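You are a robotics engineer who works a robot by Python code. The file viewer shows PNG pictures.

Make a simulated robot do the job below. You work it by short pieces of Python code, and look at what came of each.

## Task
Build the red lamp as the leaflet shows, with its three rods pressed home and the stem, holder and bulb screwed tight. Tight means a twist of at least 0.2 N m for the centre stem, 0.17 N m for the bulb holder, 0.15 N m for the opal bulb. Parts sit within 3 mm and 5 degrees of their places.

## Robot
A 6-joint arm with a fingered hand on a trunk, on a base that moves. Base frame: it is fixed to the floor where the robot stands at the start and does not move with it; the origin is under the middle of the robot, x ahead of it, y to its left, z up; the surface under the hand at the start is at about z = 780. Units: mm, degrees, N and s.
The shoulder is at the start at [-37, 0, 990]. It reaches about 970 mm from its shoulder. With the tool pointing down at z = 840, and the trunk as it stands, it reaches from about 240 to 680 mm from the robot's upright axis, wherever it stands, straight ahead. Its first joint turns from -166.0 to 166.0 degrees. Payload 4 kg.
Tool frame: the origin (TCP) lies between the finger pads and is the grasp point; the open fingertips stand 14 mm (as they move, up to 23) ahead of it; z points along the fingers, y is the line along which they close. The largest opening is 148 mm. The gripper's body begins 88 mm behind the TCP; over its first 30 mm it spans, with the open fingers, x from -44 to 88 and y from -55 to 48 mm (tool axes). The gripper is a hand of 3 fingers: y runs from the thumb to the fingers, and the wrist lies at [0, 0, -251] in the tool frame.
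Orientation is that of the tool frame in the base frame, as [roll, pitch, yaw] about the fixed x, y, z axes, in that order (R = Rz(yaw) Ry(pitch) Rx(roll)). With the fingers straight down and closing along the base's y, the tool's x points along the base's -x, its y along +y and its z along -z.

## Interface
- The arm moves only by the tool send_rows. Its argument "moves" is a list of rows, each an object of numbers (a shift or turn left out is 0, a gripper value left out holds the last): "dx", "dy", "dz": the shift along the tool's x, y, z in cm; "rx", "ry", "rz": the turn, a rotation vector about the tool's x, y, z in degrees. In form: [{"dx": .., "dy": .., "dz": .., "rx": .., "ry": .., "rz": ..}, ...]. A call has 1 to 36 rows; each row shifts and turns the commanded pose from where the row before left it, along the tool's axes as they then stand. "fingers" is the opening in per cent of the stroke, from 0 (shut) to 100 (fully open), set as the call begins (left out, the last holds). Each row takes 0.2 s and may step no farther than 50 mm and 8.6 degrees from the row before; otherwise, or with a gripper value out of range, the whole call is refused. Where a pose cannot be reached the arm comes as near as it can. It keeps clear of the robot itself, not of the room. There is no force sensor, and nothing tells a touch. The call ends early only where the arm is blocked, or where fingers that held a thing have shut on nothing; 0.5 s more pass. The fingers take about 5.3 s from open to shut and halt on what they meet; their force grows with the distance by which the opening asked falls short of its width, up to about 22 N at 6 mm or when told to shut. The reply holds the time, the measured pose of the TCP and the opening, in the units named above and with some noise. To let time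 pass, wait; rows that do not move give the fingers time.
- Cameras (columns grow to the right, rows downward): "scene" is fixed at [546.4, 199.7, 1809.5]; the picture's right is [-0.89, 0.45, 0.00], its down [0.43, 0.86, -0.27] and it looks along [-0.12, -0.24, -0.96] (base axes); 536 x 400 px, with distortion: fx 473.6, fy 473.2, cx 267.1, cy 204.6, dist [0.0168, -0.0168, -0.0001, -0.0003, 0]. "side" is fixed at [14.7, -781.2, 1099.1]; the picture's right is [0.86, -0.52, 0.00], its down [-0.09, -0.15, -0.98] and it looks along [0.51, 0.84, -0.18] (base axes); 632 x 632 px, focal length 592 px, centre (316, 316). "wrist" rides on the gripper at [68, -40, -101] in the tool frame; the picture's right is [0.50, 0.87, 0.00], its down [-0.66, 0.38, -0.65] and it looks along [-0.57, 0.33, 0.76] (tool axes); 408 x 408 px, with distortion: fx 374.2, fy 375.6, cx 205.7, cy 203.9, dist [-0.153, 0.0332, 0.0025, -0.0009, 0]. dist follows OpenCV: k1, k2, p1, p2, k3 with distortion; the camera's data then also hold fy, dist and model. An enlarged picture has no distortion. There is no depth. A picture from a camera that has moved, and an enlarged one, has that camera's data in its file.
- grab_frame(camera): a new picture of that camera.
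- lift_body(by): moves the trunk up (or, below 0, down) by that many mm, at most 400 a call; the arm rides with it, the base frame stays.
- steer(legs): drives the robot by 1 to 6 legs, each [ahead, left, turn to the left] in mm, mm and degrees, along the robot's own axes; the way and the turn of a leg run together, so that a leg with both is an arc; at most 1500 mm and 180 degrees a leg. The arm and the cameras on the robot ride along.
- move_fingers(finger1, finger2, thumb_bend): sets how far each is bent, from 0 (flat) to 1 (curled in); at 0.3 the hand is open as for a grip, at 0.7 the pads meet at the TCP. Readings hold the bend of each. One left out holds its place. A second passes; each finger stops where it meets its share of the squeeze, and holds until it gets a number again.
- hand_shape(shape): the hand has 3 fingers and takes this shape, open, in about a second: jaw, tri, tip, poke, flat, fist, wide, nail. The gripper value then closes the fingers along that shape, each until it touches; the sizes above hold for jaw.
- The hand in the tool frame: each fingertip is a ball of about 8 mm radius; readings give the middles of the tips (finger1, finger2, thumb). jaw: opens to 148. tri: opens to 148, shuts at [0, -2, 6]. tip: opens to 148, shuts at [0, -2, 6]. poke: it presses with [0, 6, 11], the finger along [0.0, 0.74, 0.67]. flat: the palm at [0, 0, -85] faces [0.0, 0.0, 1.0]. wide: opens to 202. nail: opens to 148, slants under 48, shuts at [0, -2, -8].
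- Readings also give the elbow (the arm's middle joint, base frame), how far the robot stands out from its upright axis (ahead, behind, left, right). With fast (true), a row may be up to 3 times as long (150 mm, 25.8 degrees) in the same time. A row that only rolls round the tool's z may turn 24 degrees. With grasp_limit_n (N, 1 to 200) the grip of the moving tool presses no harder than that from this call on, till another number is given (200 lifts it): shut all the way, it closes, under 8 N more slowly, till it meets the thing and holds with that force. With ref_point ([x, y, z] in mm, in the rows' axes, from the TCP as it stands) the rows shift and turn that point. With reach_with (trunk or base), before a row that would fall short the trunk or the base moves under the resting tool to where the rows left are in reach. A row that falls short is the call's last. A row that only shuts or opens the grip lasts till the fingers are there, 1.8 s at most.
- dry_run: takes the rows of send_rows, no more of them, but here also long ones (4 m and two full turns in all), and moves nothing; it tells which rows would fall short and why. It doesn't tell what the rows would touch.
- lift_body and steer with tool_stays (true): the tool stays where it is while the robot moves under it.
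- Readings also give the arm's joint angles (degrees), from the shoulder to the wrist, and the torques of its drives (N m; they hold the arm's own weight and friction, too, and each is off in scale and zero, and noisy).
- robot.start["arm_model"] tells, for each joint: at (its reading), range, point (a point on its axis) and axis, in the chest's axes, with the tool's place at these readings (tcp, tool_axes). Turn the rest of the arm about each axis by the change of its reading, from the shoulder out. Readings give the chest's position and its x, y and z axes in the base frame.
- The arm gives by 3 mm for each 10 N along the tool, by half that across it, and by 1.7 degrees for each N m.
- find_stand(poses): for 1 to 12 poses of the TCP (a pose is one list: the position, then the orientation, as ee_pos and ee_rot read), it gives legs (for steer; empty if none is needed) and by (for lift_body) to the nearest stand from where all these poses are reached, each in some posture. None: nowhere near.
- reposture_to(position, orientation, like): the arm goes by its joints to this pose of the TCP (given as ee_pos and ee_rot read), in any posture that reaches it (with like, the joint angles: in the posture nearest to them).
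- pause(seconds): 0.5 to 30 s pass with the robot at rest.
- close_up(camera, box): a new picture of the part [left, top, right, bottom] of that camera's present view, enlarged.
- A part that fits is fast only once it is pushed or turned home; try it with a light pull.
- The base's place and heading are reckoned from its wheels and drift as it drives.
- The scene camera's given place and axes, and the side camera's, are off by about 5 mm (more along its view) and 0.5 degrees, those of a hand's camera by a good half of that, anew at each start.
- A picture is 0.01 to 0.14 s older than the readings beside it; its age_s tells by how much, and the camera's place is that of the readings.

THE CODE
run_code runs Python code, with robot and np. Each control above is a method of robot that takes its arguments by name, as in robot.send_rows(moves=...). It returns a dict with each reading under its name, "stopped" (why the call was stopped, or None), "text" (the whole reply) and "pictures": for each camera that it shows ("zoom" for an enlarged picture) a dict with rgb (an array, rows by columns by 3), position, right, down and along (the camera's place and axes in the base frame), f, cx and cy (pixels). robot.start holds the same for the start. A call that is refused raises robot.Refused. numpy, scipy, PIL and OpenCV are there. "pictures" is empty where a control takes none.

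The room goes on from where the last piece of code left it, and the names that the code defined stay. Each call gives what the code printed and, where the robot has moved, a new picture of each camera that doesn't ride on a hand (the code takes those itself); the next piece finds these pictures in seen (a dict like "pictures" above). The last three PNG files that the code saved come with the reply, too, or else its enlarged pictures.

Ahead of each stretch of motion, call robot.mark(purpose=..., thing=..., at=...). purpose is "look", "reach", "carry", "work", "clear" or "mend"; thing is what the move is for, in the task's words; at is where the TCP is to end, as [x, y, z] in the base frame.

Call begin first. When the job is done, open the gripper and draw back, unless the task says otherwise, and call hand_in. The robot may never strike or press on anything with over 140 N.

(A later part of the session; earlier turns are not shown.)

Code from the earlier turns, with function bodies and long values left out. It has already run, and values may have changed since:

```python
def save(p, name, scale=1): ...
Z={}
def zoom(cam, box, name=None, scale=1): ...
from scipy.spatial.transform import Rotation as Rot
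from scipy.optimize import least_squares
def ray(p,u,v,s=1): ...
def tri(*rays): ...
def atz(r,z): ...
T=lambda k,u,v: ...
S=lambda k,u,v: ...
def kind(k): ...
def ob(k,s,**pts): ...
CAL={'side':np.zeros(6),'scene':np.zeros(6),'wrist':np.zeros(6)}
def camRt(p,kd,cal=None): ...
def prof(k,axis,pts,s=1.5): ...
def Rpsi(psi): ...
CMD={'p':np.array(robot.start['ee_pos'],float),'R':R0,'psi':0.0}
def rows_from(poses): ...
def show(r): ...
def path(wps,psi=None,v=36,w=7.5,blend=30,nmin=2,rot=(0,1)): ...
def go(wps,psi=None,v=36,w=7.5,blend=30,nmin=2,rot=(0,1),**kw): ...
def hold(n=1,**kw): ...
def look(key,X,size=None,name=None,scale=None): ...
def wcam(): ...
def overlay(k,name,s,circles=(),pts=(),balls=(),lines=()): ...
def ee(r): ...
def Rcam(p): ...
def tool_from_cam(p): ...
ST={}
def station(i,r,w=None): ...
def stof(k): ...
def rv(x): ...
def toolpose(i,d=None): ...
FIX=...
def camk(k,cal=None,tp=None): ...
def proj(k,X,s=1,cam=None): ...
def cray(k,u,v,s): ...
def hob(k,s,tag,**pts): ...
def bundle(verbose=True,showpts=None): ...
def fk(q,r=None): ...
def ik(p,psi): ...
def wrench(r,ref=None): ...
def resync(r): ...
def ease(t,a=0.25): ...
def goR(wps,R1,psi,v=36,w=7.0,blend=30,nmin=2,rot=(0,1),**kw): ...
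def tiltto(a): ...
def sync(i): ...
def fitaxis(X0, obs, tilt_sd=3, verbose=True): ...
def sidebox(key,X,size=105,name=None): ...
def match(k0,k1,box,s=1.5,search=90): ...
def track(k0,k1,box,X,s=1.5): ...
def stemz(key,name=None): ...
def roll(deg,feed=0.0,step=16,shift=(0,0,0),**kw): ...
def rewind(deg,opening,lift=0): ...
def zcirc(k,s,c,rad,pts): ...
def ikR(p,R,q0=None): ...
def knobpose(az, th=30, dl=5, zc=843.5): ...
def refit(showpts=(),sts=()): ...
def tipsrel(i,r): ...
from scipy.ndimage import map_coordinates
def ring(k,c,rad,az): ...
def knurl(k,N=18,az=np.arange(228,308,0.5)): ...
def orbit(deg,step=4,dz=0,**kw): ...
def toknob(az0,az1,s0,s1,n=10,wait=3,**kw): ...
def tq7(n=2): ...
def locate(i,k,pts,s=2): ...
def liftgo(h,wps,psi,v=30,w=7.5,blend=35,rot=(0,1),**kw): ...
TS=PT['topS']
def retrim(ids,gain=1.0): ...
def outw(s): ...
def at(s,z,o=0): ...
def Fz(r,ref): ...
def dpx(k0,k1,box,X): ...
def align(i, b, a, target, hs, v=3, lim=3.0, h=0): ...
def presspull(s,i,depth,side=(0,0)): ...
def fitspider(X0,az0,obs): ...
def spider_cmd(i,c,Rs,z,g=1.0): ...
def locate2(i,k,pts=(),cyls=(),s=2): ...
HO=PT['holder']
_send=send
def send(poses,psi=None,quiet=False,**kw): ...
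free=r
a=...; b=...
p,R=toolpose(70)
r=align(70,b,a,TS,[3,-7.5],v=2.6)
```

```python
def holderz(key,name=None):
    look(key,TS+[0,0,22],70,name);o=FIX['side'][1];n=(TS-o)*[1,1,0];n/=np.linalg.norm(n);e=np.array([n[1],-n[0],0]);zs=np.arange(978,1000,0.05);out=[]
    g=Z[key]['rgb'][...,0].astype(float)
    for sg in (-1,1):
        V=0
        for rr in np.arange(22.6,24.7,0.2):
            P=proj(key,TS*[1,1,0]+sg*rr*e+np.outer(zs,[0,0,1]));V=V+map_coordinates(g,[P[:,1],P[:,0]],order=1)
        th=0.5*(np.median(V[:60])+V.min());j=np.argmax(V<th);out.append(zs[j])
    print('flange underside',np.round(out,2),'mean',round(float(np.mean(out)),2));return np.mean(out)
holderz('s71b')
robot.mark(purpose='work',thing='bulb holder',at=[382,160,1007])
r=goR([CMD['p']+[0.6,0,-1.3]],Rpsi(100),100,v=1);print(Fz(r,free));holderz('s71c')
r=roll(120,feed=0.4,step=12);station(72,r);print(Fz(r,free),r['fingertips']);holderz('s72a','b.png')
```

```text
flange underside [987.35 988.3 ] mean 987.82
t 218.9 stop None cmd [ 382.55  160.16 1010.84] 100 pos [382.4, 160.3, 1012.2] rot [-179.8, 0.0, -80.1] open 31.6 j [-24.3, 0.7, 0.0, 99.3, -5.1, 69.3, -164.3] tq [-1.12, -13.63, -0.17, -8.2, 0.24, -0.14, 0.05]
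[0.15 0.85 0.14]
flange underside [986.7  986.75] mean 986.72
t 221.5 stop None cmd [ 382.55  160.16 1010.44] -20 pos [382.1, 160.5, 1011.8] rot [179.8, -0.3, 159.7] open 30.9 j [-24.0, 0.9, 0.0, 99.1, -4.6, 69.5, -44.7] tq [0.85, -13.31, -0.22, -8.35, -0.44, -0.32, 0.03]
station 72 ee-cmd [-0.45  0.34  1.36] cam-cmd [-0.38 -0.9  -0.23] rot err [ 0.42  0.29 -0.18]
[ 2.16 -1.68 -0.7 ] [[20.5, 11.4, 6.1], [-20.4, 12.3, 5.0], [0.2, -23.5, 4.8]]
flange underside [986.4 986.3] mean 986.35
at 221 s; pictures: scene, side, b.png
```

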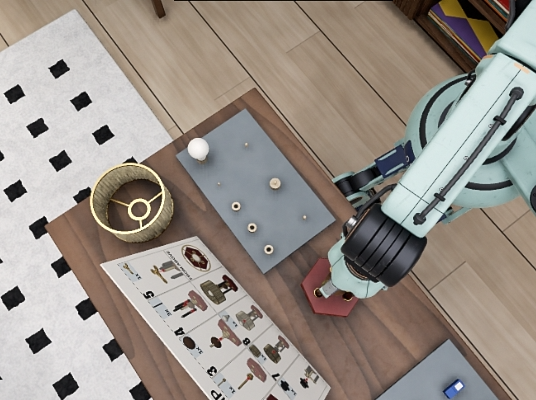

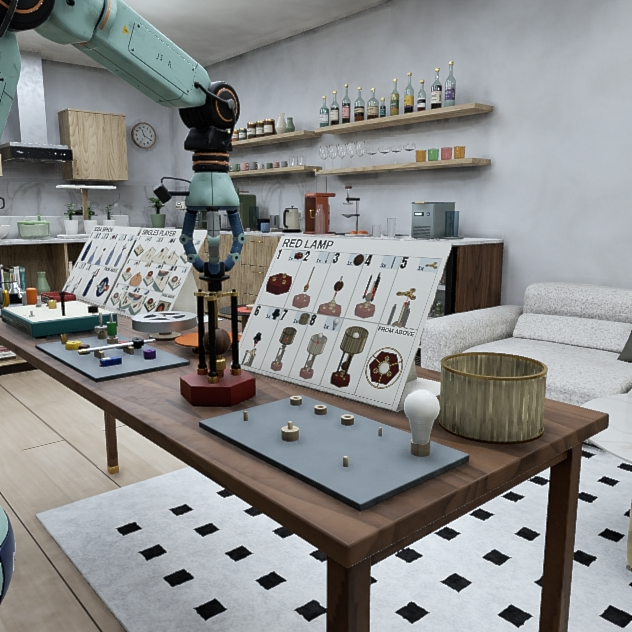

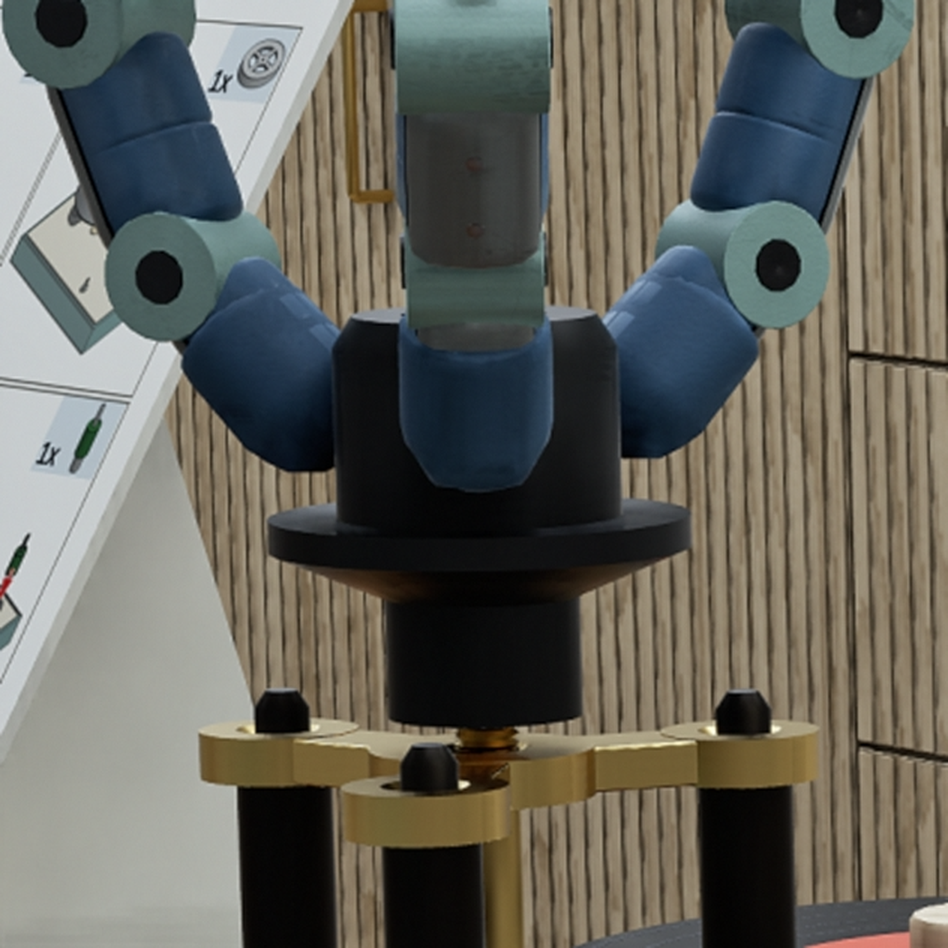

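```python
r=roll(210,feed=0,step=20);print(Fz(r,free),r['fingertips']);h=holderz('s73a','b.png')
if abs(986.35-h-0.73)<0.2:
    r=rewind(332,31);free=r;h=holderz('s73b')
    r=hold(1,fingers=0,grasp_limit_n=12,quiet=True)
    r=roll(332,feed=1.4,step=20);print(Fz(r,free),r['fingertips']);h=holderz('s74a','b.png')
```

```text
t 224.3 stop None cmd [ 382.55  160.16 1010.44] -230 pos [381.8, 159.2, 1010.6] rot [-179.8, 0.1, -49.9] open 31.0 j [-24.1, 0.8, 0.0, 99.3, -4.9, 69.2, 165.3] tq [-0.99, -14.6, -0.15, -8.84, 0.08, -0.04, 0.03]
[0.08 0.1  2.33] [[18.6, 11.5, 5.6], [-21.4, 13.0, 5.1], [0.4, -23.0, 5.5]]
flange underside [985.7 985.7] mean 985.7
t 228.7 stop None cmd [ 382.55  160.16 1010.44] 102 pos [382.7, 159.2, 1011.6] rot [180.0, 0.0, -77.8] open 46.2 j [-24.3, 0.9, 0.0, 99.2, -5.1, 69.4, -166.6] tq [-0.44, -13.38, -0.04, -7.92, 0.1, 0.0, 0.06]
flange underside [985.7 985.7] mean 985.7
t 234.5 stop None cmd [ 382.55  160.16 1009.04] -230 pos [383.7, 160.1, 1009.4] rot [-179.7, 0.1, -49.9] open 31.3 j [-24.0, 0.8, 0.0, 99.5, -4.7, 68.9, 165.1] tq [-0.7, -13.53, -0.18, -8.18, -0.21, 0.16, 0.05]
[-0.05 -1.17  0.95] [[19.3, 11.3, 5.2], [-19.3, 11.6, 5.1], [-0.3, -21.7, 5.4]]
flange underside [984.75 984.75] mean 984.75
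at 234 s; pictures: scene, side, b.png
```

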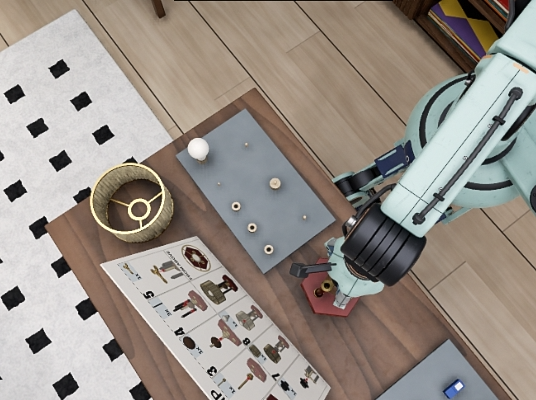

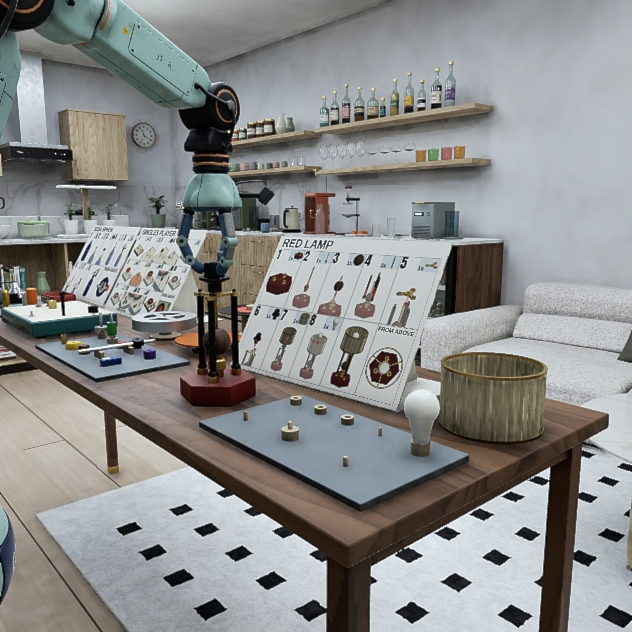

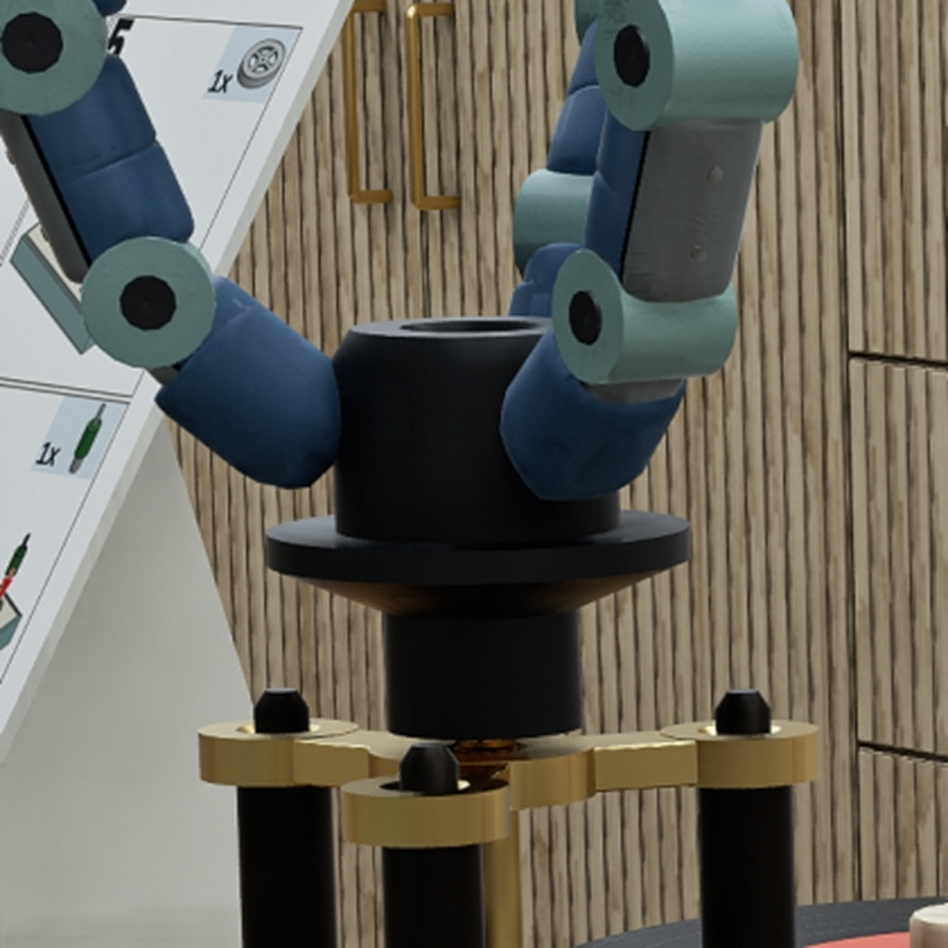

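```python
import inspect
robot.mark(purpose='work',thing='bulb holder',at=[float(v) for v in CMD['p']])
r=rewind(332,31);free=r
hold(1,fingers=0,grasp_limit_n=12)
r=roll(332,feed=1.0,step=20)
print(r['joint torques'],r['opening'])
holderz('s75a','b.png')
```

```text
t 238.9 stop None cmd [ 382.55  160.16 1009.04] 102 pos [383.7, 160.1, 1009.3] rot [-179.8, -0.1, -77.9] open 45.6 j [-24.2, 0.8, 0.0, 99.6, -5.1, 68.9, -166.5] tq [-1.05, -13.66, -0.17, -7.91, 0.0, -0.14, 0.04]
t 240.4 stop None cmd [ 382.55  160.16 1009.04] 102 pos [384.2, 160.3, 1009.2] rot [-179.6, 0.0, -78.2] open 28.8 j [-24.2, 0.8, 0.0, 99.7, -5.1, 68.7, -166.2] tq [-0.7, -14.34, -0.27, -6.87, 0.08, 0.39, 0.07]
t 244.4 stop None cmd [ 382.55  160.16 1008.04] -230 pos [383.0, 160.3, 1009.0] rot [-179.8, 0.1, -50.1] open 28.2 j [-24.1, 0.9, 0.0, 99.7, -4.9, 68.8, 165.5] tq [0.09, -13.4, -0.36, -7.01, -0.39, 0.64, 0.03]
[0.09, -13.4, -0.36, -7.01, -0.39, 0.64, 0.03] 28.2
flange underside [983.8  983.85] mean 983.82
at 244 s; pictures: scene, side, b.png
```

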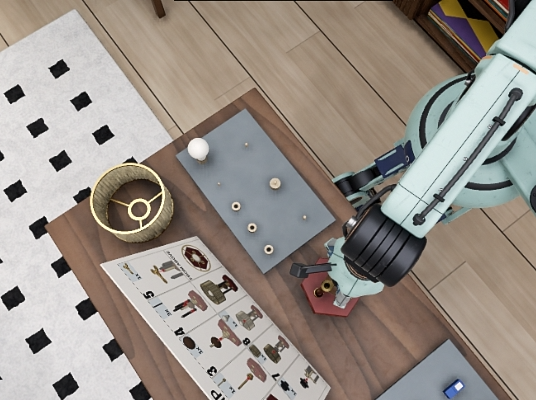

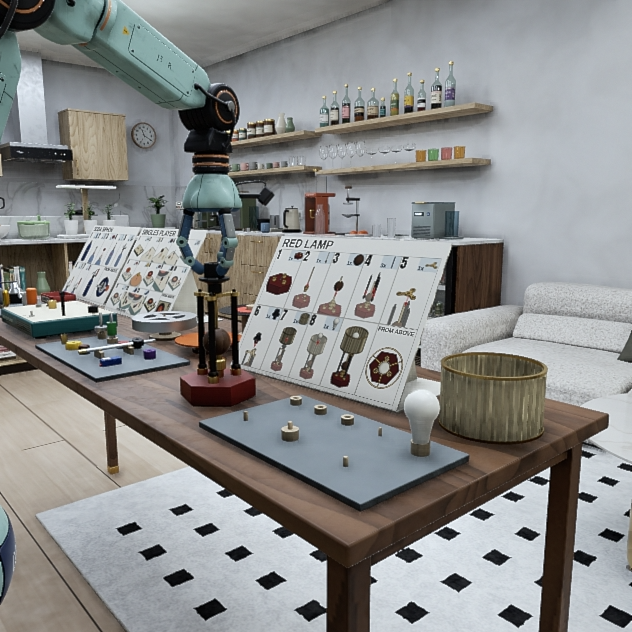

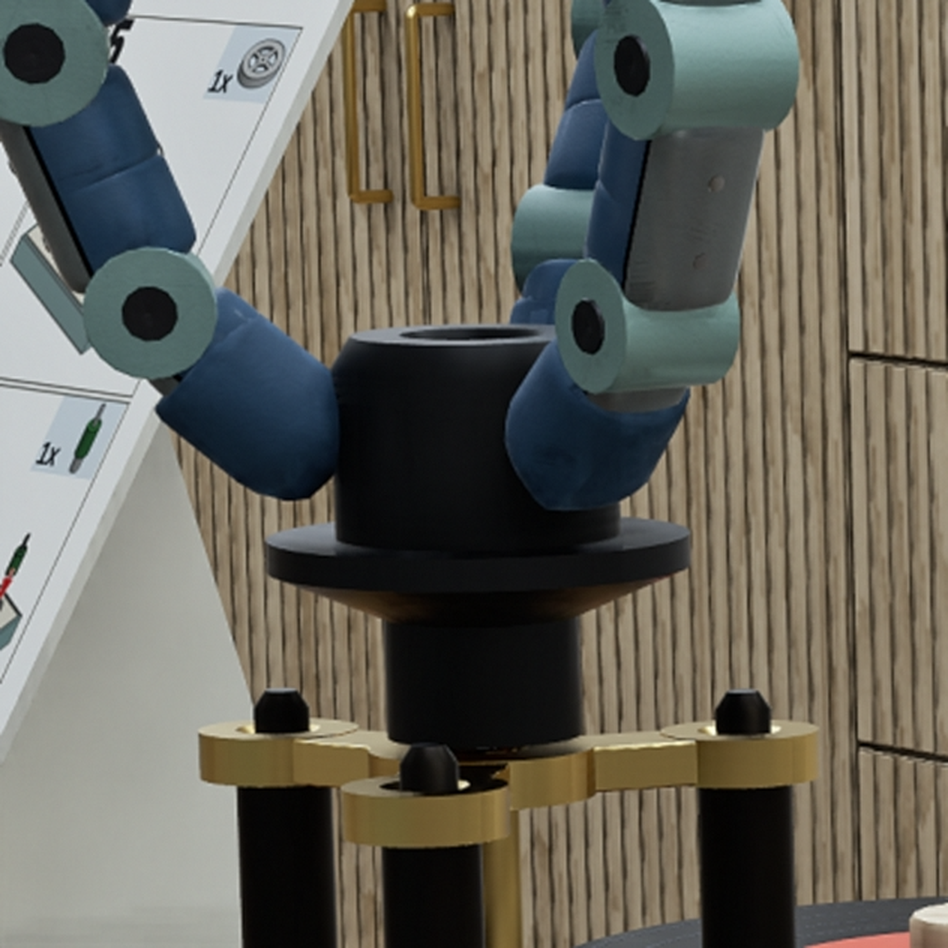

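```python
r=rewind(332,31);free=r
hold(1,fingers=0,grasp_limit_n=12)
r=roll(280,feed=0.8,step=20)
print(r['joint torques'],r['opening'])
holderz('s76a','b.png')
```

```text
t 248.9 stop None cmd [ 382.55  160.16 1008.04] 102 pos [383.2, 160.0, 1009.4] rot [-180.0, 0.0, -77.8] open 46.2 j [-24.1, 1.0, 0.0, 99.4, -5.0, 69.0, -166.8] tq [-0.49, -13.55, -0.18, -7.98, 0.09, -0.14, 0.04]
t 250.0 stop None cmd [ 382.55  160.16 1008.04] 102 pos [383.3, 160.2, 1009.1] rot [180.0, 0.0, -77.9] open 30.4 j [-24.1, 1.0, 0.0, 99.5, -5.0, 69.0, -166.6] tq [-0.11, -13.64, -0.37, -8.16, -0.12, -0.05, 0.04]
t 253.8 stop None cmd [ 382.55  160.16 1007.24] -178 pos [381.7, 160.6, 1007.6] rot [-179.8, 0.0, 1.4] open 30.1 j [-24.0, 0.9, 0.0, 99.7, -4.8, 68.8, 113.9] tq [0.44, -14.46, -0.35, -7.34, -0.28, 0.32, 0.11]
[0.44, -14.46, -0.35, -7.34, -0.28, 0.32, 0.11] 30.1
flange underside [983.05 983.15] mean 983.1
at 254 s; pictures: scene, side, b.png
```

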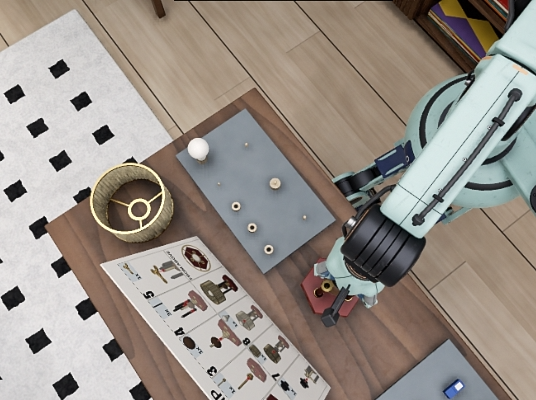

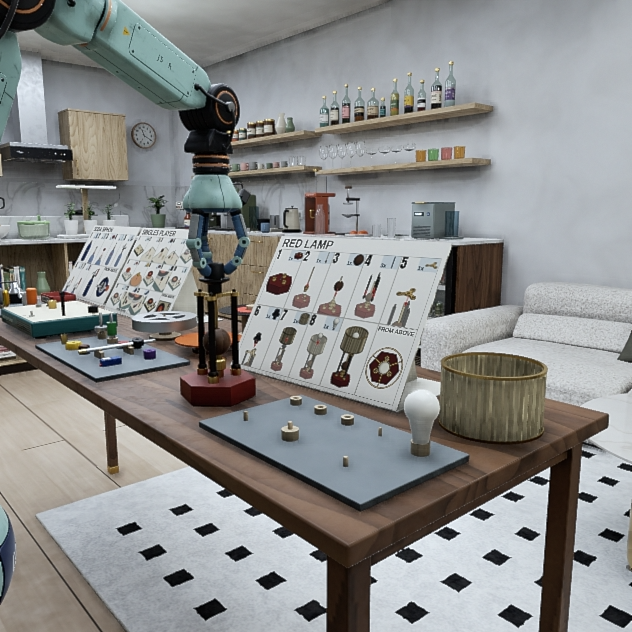

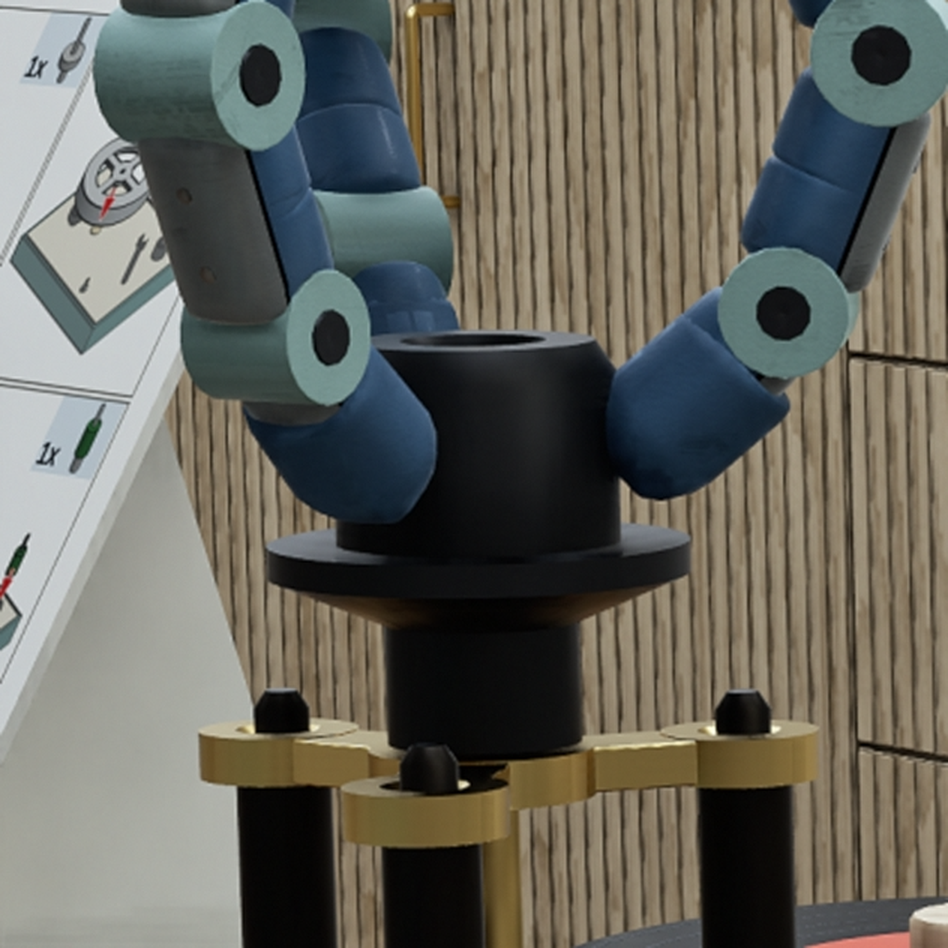

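```python
for d in (26,26):
    r=roll(d,feed=0.05,step=8)
    if r['joint torques'][6]>0.2: break
print(r['joint torques'],r['opening'],r['fingertips'])
holderz('s77a','b.png')
g=robot.grab_frame(camera='wrist');print(g.keys(),g['text'][:600])
```

```text
t 255.0 stop None cmd [ 382.55  160.16 1007.19] -204 pos [381.8, 160.2, 1007.7] rot [-179.6, 0.1, -24.3] open 29.5 j [-23.8, 0.9, 0.0, 99.8, -4.6, 68.6, 139.4] tq [0.09, -13.28, -0.47, -7.3, -0.27, 0.47, 0.0]
t 256.3 stop None cmd [ 382.55  160.16 1007.14] -230 pos [381.8, 160.5, 1007.6] rot [-179.9, 0.4, -50.1] open 29.7 j [-23.9, 1.0, 0.0, 99.6, -4.6, 68.9, 165.2] tq [-0.48, -13.39, -0.3, -7.59, -0.16, 0.2, 0.02]
[-0.48, -13.39, -0.3, -7.59, -0.16, 0.2, 0.02] 29.7 [[19.2, 11.0, 5.4], [-20.0, 11.6, 6.2], [0.4, -23.0, 6.0]]
flange underside [982.85 982.9 ] mean 982.87
dict_keys(['stopped', 'text', 'taken', 'pictures']) taken
at 256 s; pictures: scene, side, b.png
```

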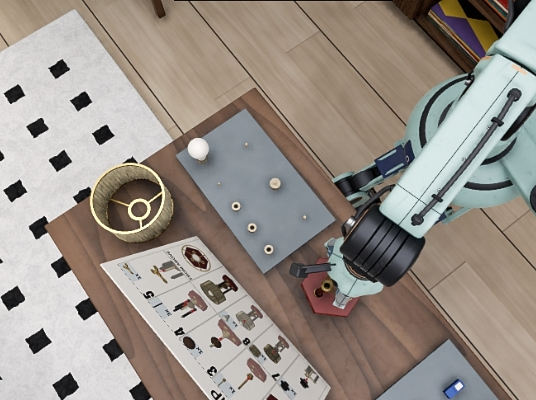

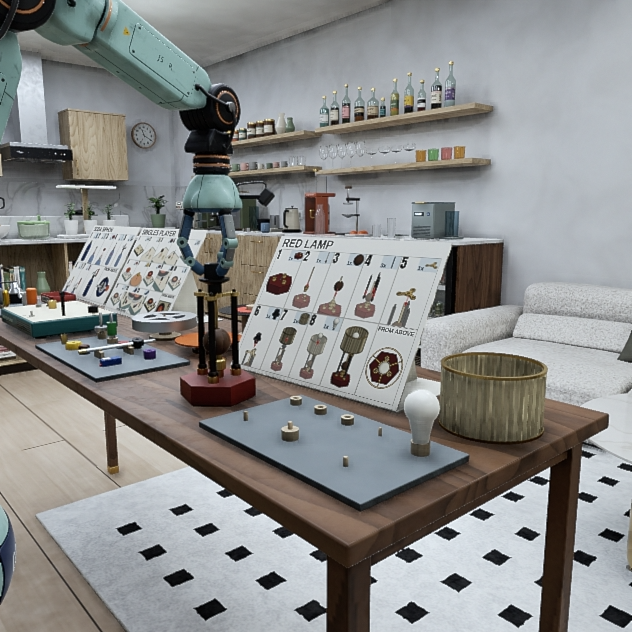

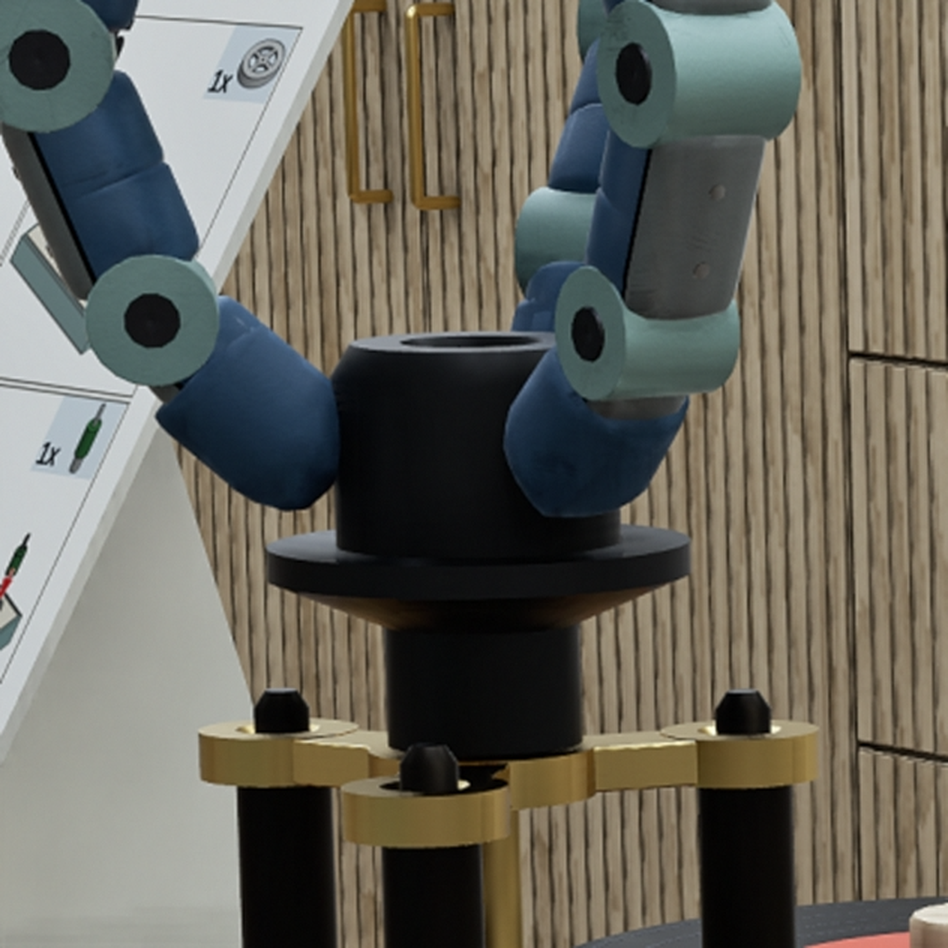

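```python
r=rewind(332,31);free=r
hold(1,fingers=0,grasp_limit_n=15)
tot=0
for d in (40,20,20,20,20,20,20,20):
    r=roll(d,feed=0.03,step=8);tot+=d
    if r['joint torques'][6]>0.15: break
print(tot,r['joint torques'],r['opening'],r['fingertips'])
tq7(2)
holderz('s78a','b.png')
```

```text
t 260.7 stop None cmd [ 382.55  160.16 1007.14] 102 pos [383.6, 161.6, 1007.7] rot [179.9, 0.3, -78.0] open 45.3 j [-24.0, 1.0, 0.0, 99.5, -4.6, 69.0, -166.8] tq [-0.35, -14.22, -0.15, -7.57, 0.1, -0.06, 0.1]
t 262.0 stop None cmd [ 382.55  160.16 1007.14] 102 pos [383.7, 161.7, 1007.6] rot [-180.0, 0.3, -78.2] open 27.9 j [-23.9, 1.0, 0.0, 99.5, -4.6, 69.0, -166.6] tq [-0.64, -14.15, -0.24, -7.37, -0.14, 0.16, 0.08]
t 263.5 stop None cmd [ 382.55  160.16 1007.11] 62 pos [382.5, 159.7, 1008.1] rot [-180.0, 0.2, -118.3] open 29.3 j [-24.1, 0.9, 0.0, 99.7, -4.9, 68.8, -126.3] tq [-0.34, -13.73, -0.22, -7.93, -0.08, 0.32, -0.01]
t 264.5 stop None cmd [ 382.55  160.16 1007.08] 42 pos [382.3, 159.9, 1008.0] rot [-179.9, 0.3, -138.2] open 29.2 j [-24.2, 0.8, 0.0, 99.9, -5.1, 68.5, -106.3] tq [-0.68, -13.84, -0.27, -7.83, -0.14, 0.04, 0.07]
t 265.5 stop None cmd [ 382.55  160.16 1007.05] 22 pos [382.1, 159.4, 1008.0] rot [179.8, 0.4, -157.9] open 29.1 j [-24.0, 0.7, 0.0, 99.9, -4.8, 68.5, -86.7] tq [0.04, -13.48, -0.37, -7.89, -0.2, 0.43, 0.01]
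t 266.7 stop None cmd [ 382.55  160.16 1007.02] 2 pos [382.5, 159.7, 1007.8] rot [179.8, -0.3, -177.9] open 29.7 j [-24.0, 1.0, 0.0, 99.6, -4.7, 68.9, -66.8] tq [-0.61, -13.46, -0.14, -7.09, 0.46, 0.53, 0.05]
t 267.8 stop None cmd [ 382.55  160.16 1006.99] -18 pos [382.5, 159.3, 1007.7] rot [179.8, 0.1, 162.5] open 29.3 j [-24.0, 0.8, 0.0, 99.8, -4.9, 68.6, -47.1] tq [-0.47, -14.18, -0.37, -6.24, 0.43, 0.85, 0.33]
120 [-0.47, -14.18, -0.37, -6.24, 0.43, 0.85, 0.33] 29.3 [[20.8, 10.3, 5.2], [-17.8, 12.4, 5.4], [0.2, -22.3, 5.6]]
  tq mean [ -0.38 -13.65  -0.33  -6.46   0.33   0.83   0.35] j7 [0.33 0.32 0.39]
flange underside [982.5  982.65] mean 982.57
at 269 s; pictures: scene, side, b.png
```

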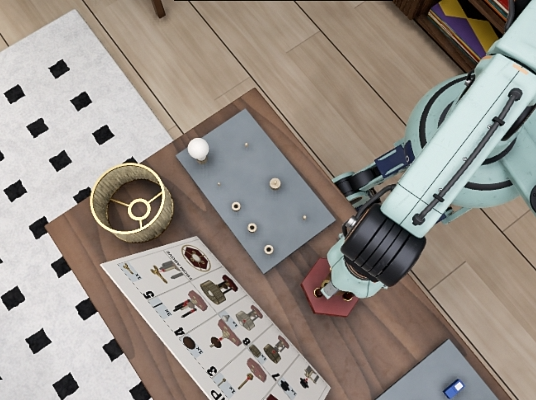

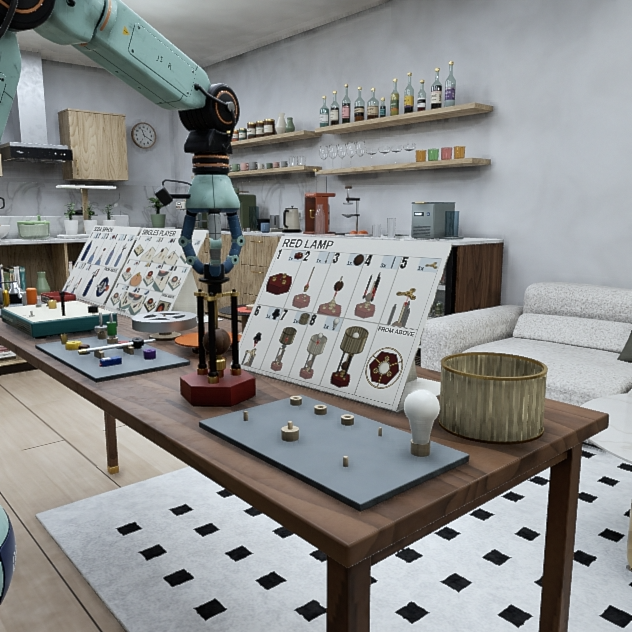

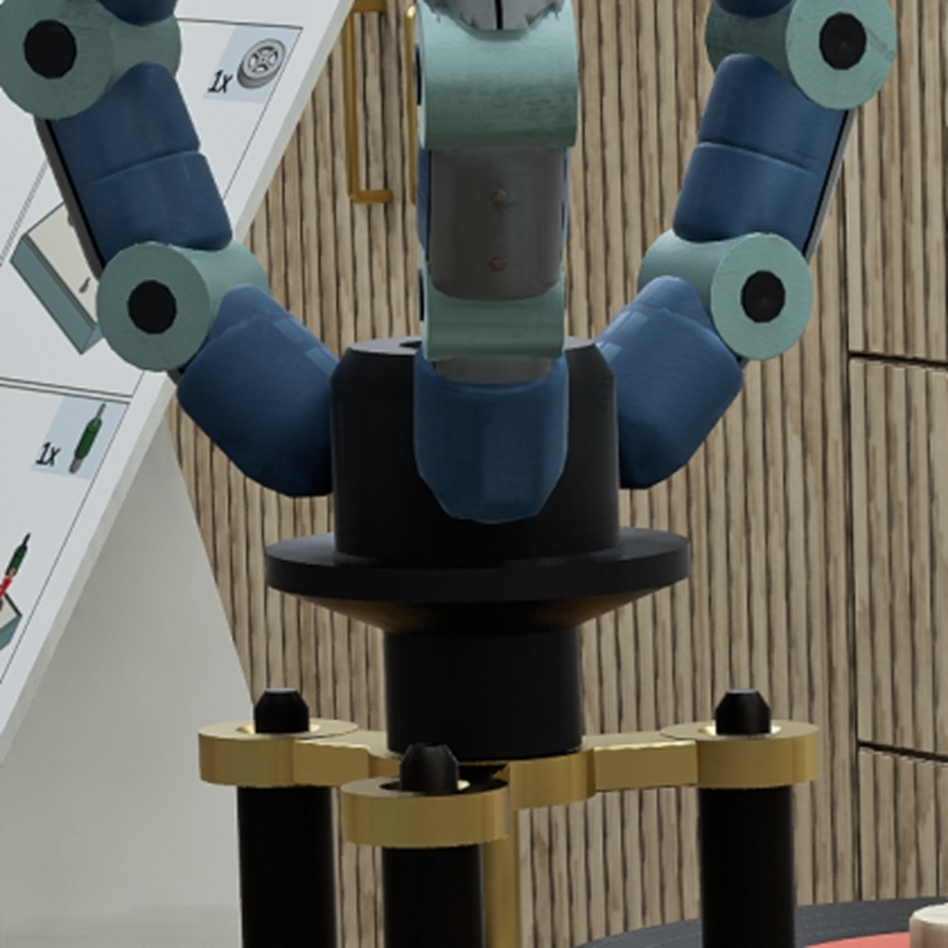

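```python
look('t80a',[680,-183,830],134,'a.png',2)
look('s80a',[680,-183,830],135,'b.png',1.5)
Z['s80l']=zoom('side',[255,300,425,410],'c.png',2)
print(Z['t80a']['rgb'].shape,Z['s80a']['rgb'].shape)
```

```text
(396, 536, 3) (632, 632, 3)
at 269 s; pictures: a.png, b.png, c.png
```

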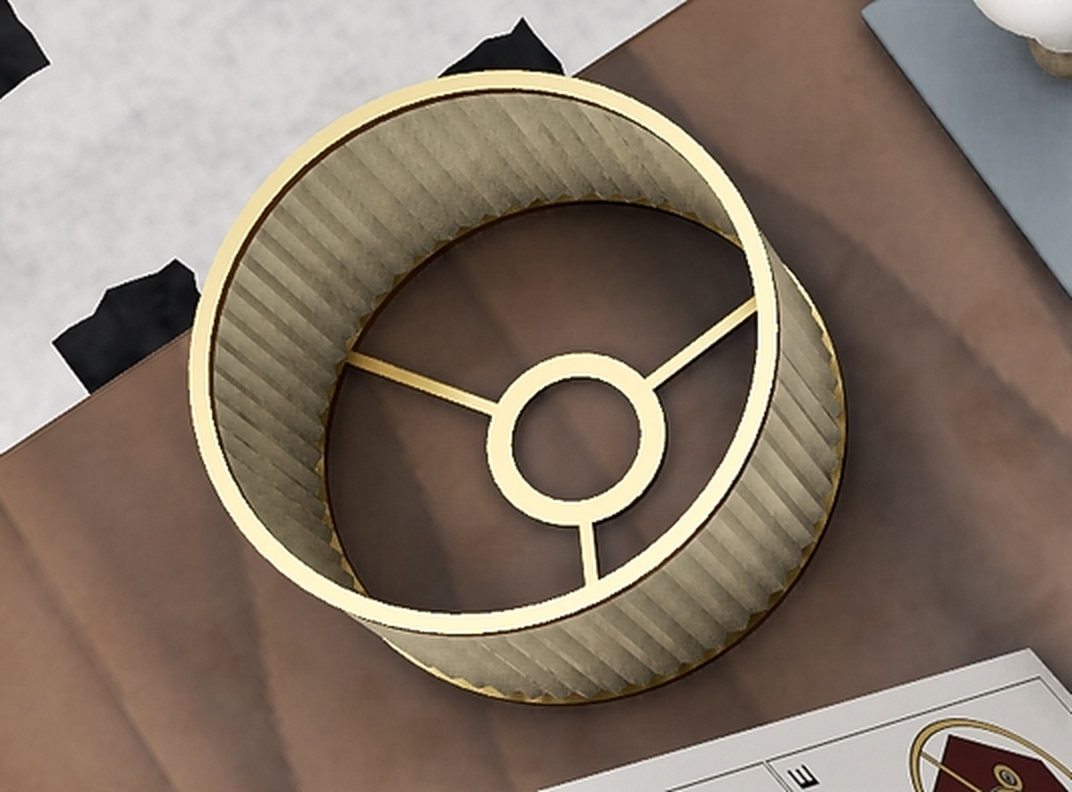

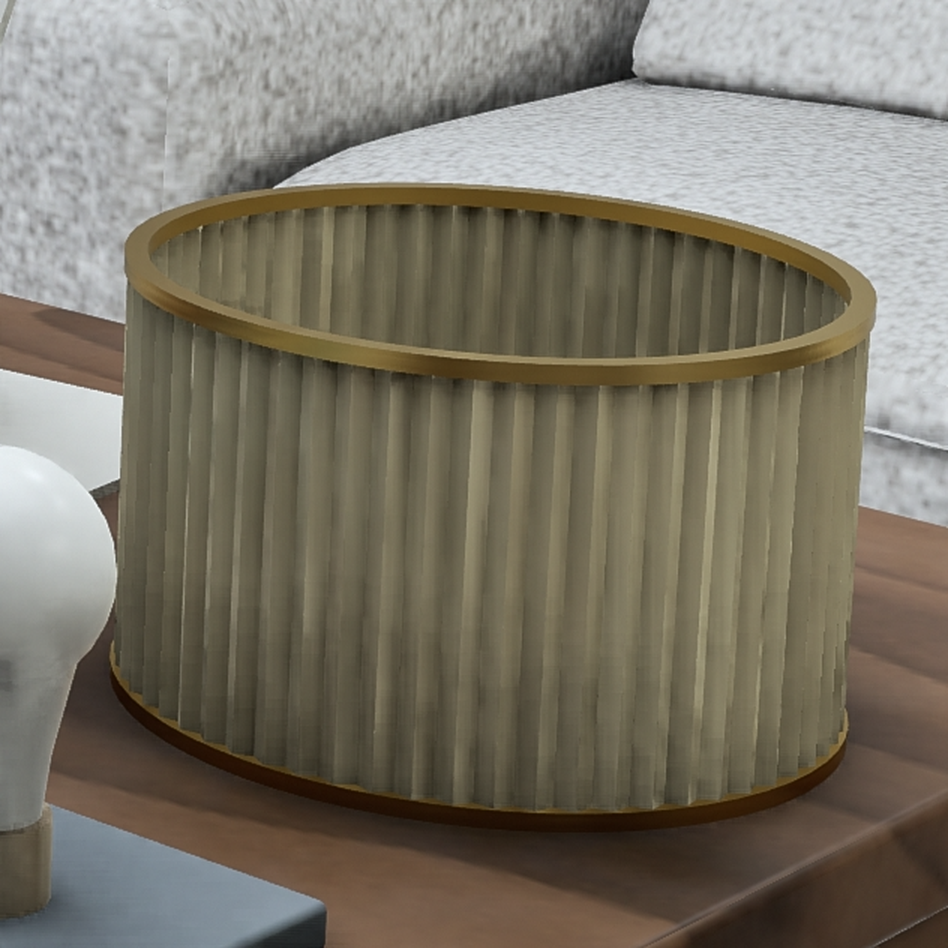

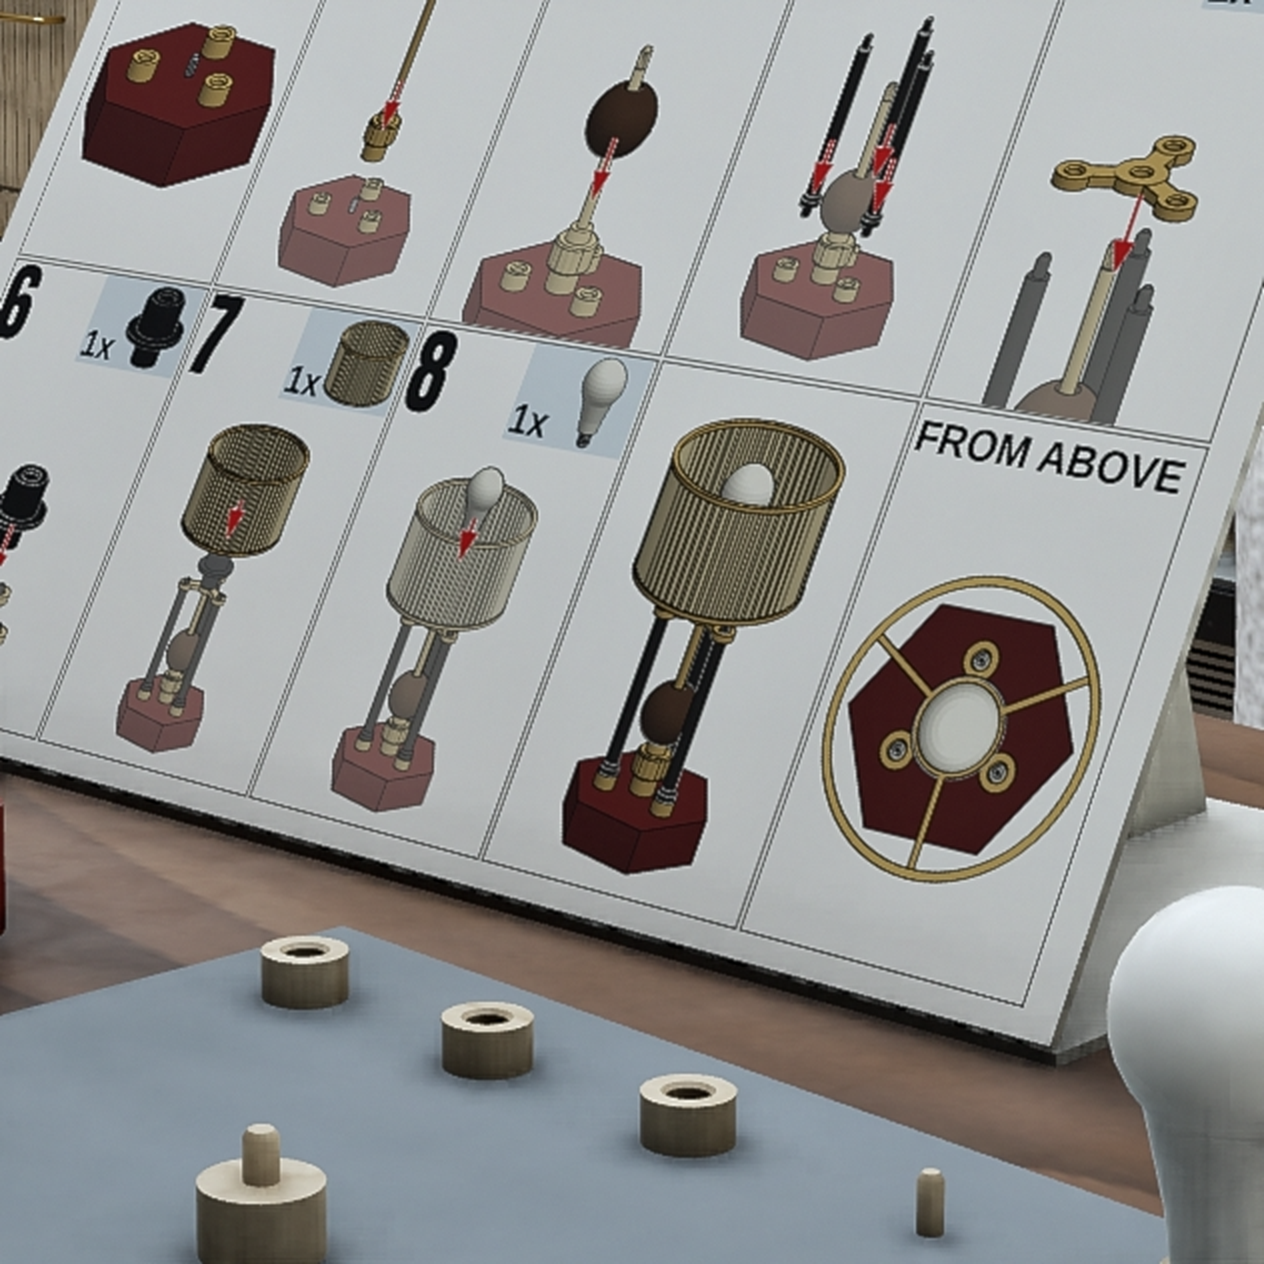

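```python
def cres(ray,c,rad,a=np.array([0,0,1.])):
    t,d=ray;P=t+d*((c-t)@a)/(d@a);e=P-c;rr=np.linalg.norm(e);tg=np.cross(a,e/rr);n=np.cross(d,tg);n/=np.linalg.norm(n)
    return (rr-rad)*abs(n@e/rr)
O=[('t80a',2,'to',[(189,375),(778,327),(515,70),(450,634)]),('t80a',2,'ti',[(209,372),(758,330),(512,89),(455,614)]),
('t80a',2,'ri',[(512,441),(641,434),(579,376),(574,500)]),('t80a',2,'ro',[(487,443),(666,432),(581,352),(572,525)]),('t80a',2,'bo',[(846,420),(560,706)]),
('s80a',1.5,'to',[(125,249),(877,300),(430,183),(560,366)]),('s80a',1.5,'bo',[(570,832),(109,675),(848,745)])]
def res(x):
    cx,cy,z0,H,Ro,Ri,ri,ro,hr=x;D={'to':(H,Ro),'ti':(H,Ri),'ri':(hr,ri),'ro':(hr,ro),'bo':(0,Ro)}
    return [cres(cray(k,u,v,s),np.array([cx,cy,z0+D[n][0]]),D[n][1]) for k,s,n,P in O for u,v in P]
s=least_squares(res,[680,-183,781,90,76,71,18,25,3]);print(s.x,s.fun);SH=s.x
c=np.array([SH[0],SH[1],SH[2]+SH[8]])
for a,b in [((497,409),(350,358)),((650,385),(755,305)),((586,528),(592,583))]:
    A=atz(cray('t80a',*a,2),c[2]);B=atz(cray('t80a',*b,2),c[2]);print(np.degrees(np.arctan2(*(B-c)[1::-1])),np.degrees(np.arctan2(*(B-A)[1::-1])))
print(CAL)
print(robot.start['arm_model'])
print(robot.find_stand(poses=[[680,-183,860,180,0,180]])['text'])
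print(robot.find_stand(poses=[[680,-183,860,180,0,180],[680,-183,930,180,0,180],[382,160,1120,180,0,180]])['text'])
Z['t80b']=zoom('scene',[40,110,300,304],'a.png',2)
Z['s80b']=zoom('side',[360,220,600,460],'b.png',1.5)
```

```text
[ 680.5  -184.03  781.18   94.55   75.89   70.78   18.14   25.23    3.38] [-0.16  0.27  0.07  0.19 -0.19  0.21 -0.15  0.11 -0.06  0.1   0.09 -0.13 -0.12  0.05  0.08 -0.01 -0.52  0.13 -0.23 -0.02  0.16 -0.16  0.07 -0.07
  0.33]
-46.3842785942524 -46.02918176457646
-167.49647296172014 -166.81315972649585
73.43342148944225 73.44378994082626
{'side': array([ 0.91, -0.39,  3.55,  0.13, -0.11,  0.03]), 'scene': array([-2.73, -4.17,  8.33,  0.16, -0.26,  0.01]), 'wrist': array([-0.39,  0.78,  4.86, -0.13,  0.02, -0.06])}
{'at': [23.99, 7.4, 0.0, 77.41, 4.7, 84.62, -114.0], 'range': [[-164.0, 164.0], [-84.0, 118.0], [0.0, 0.0], [2.0, 147.0], [-164.0, 164.0], [-115.0, 115.0], [-172.0, 172.0]], 'point': [[30.0, 0.0, -167.5], [30.0, 0.0, 0.0], [43.2, -5.9, 111.4], [108.5, -34.9, 366.4], [206.0, -78.3, 414.3], [419.8, -173.5, 435.5], [433.8, -173.5, 367.0]], 'axis': [[0.0, 0.0, -1.0], [0.4066, 0.9136, 0.0], [0.0, 0.0, 0.0], [0.4066, 0.9136, 0.0], [0.9099, -0.4049, 0.0905], [0.3984, 0.9136, 0.0815], [0.2004, 0.0, -0.9797]], 'slides': [False, False, False, False, False, False, False], 'tcp': [470.0, -173.5, 189.9], 'tool_axes': [[-0.9797, -0.0001, -0.2004], [-0.0001, 1.0, 0.0], [0.2004, 0.0, -0.9797]]}
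legs: [[150.0, 0.0, 0.0]]
by: 100.0
legs: [[150.0, 0.0, 0.0]]
by: 100.0
at 269 s; pictures: scene, side, a.png, b.png
```

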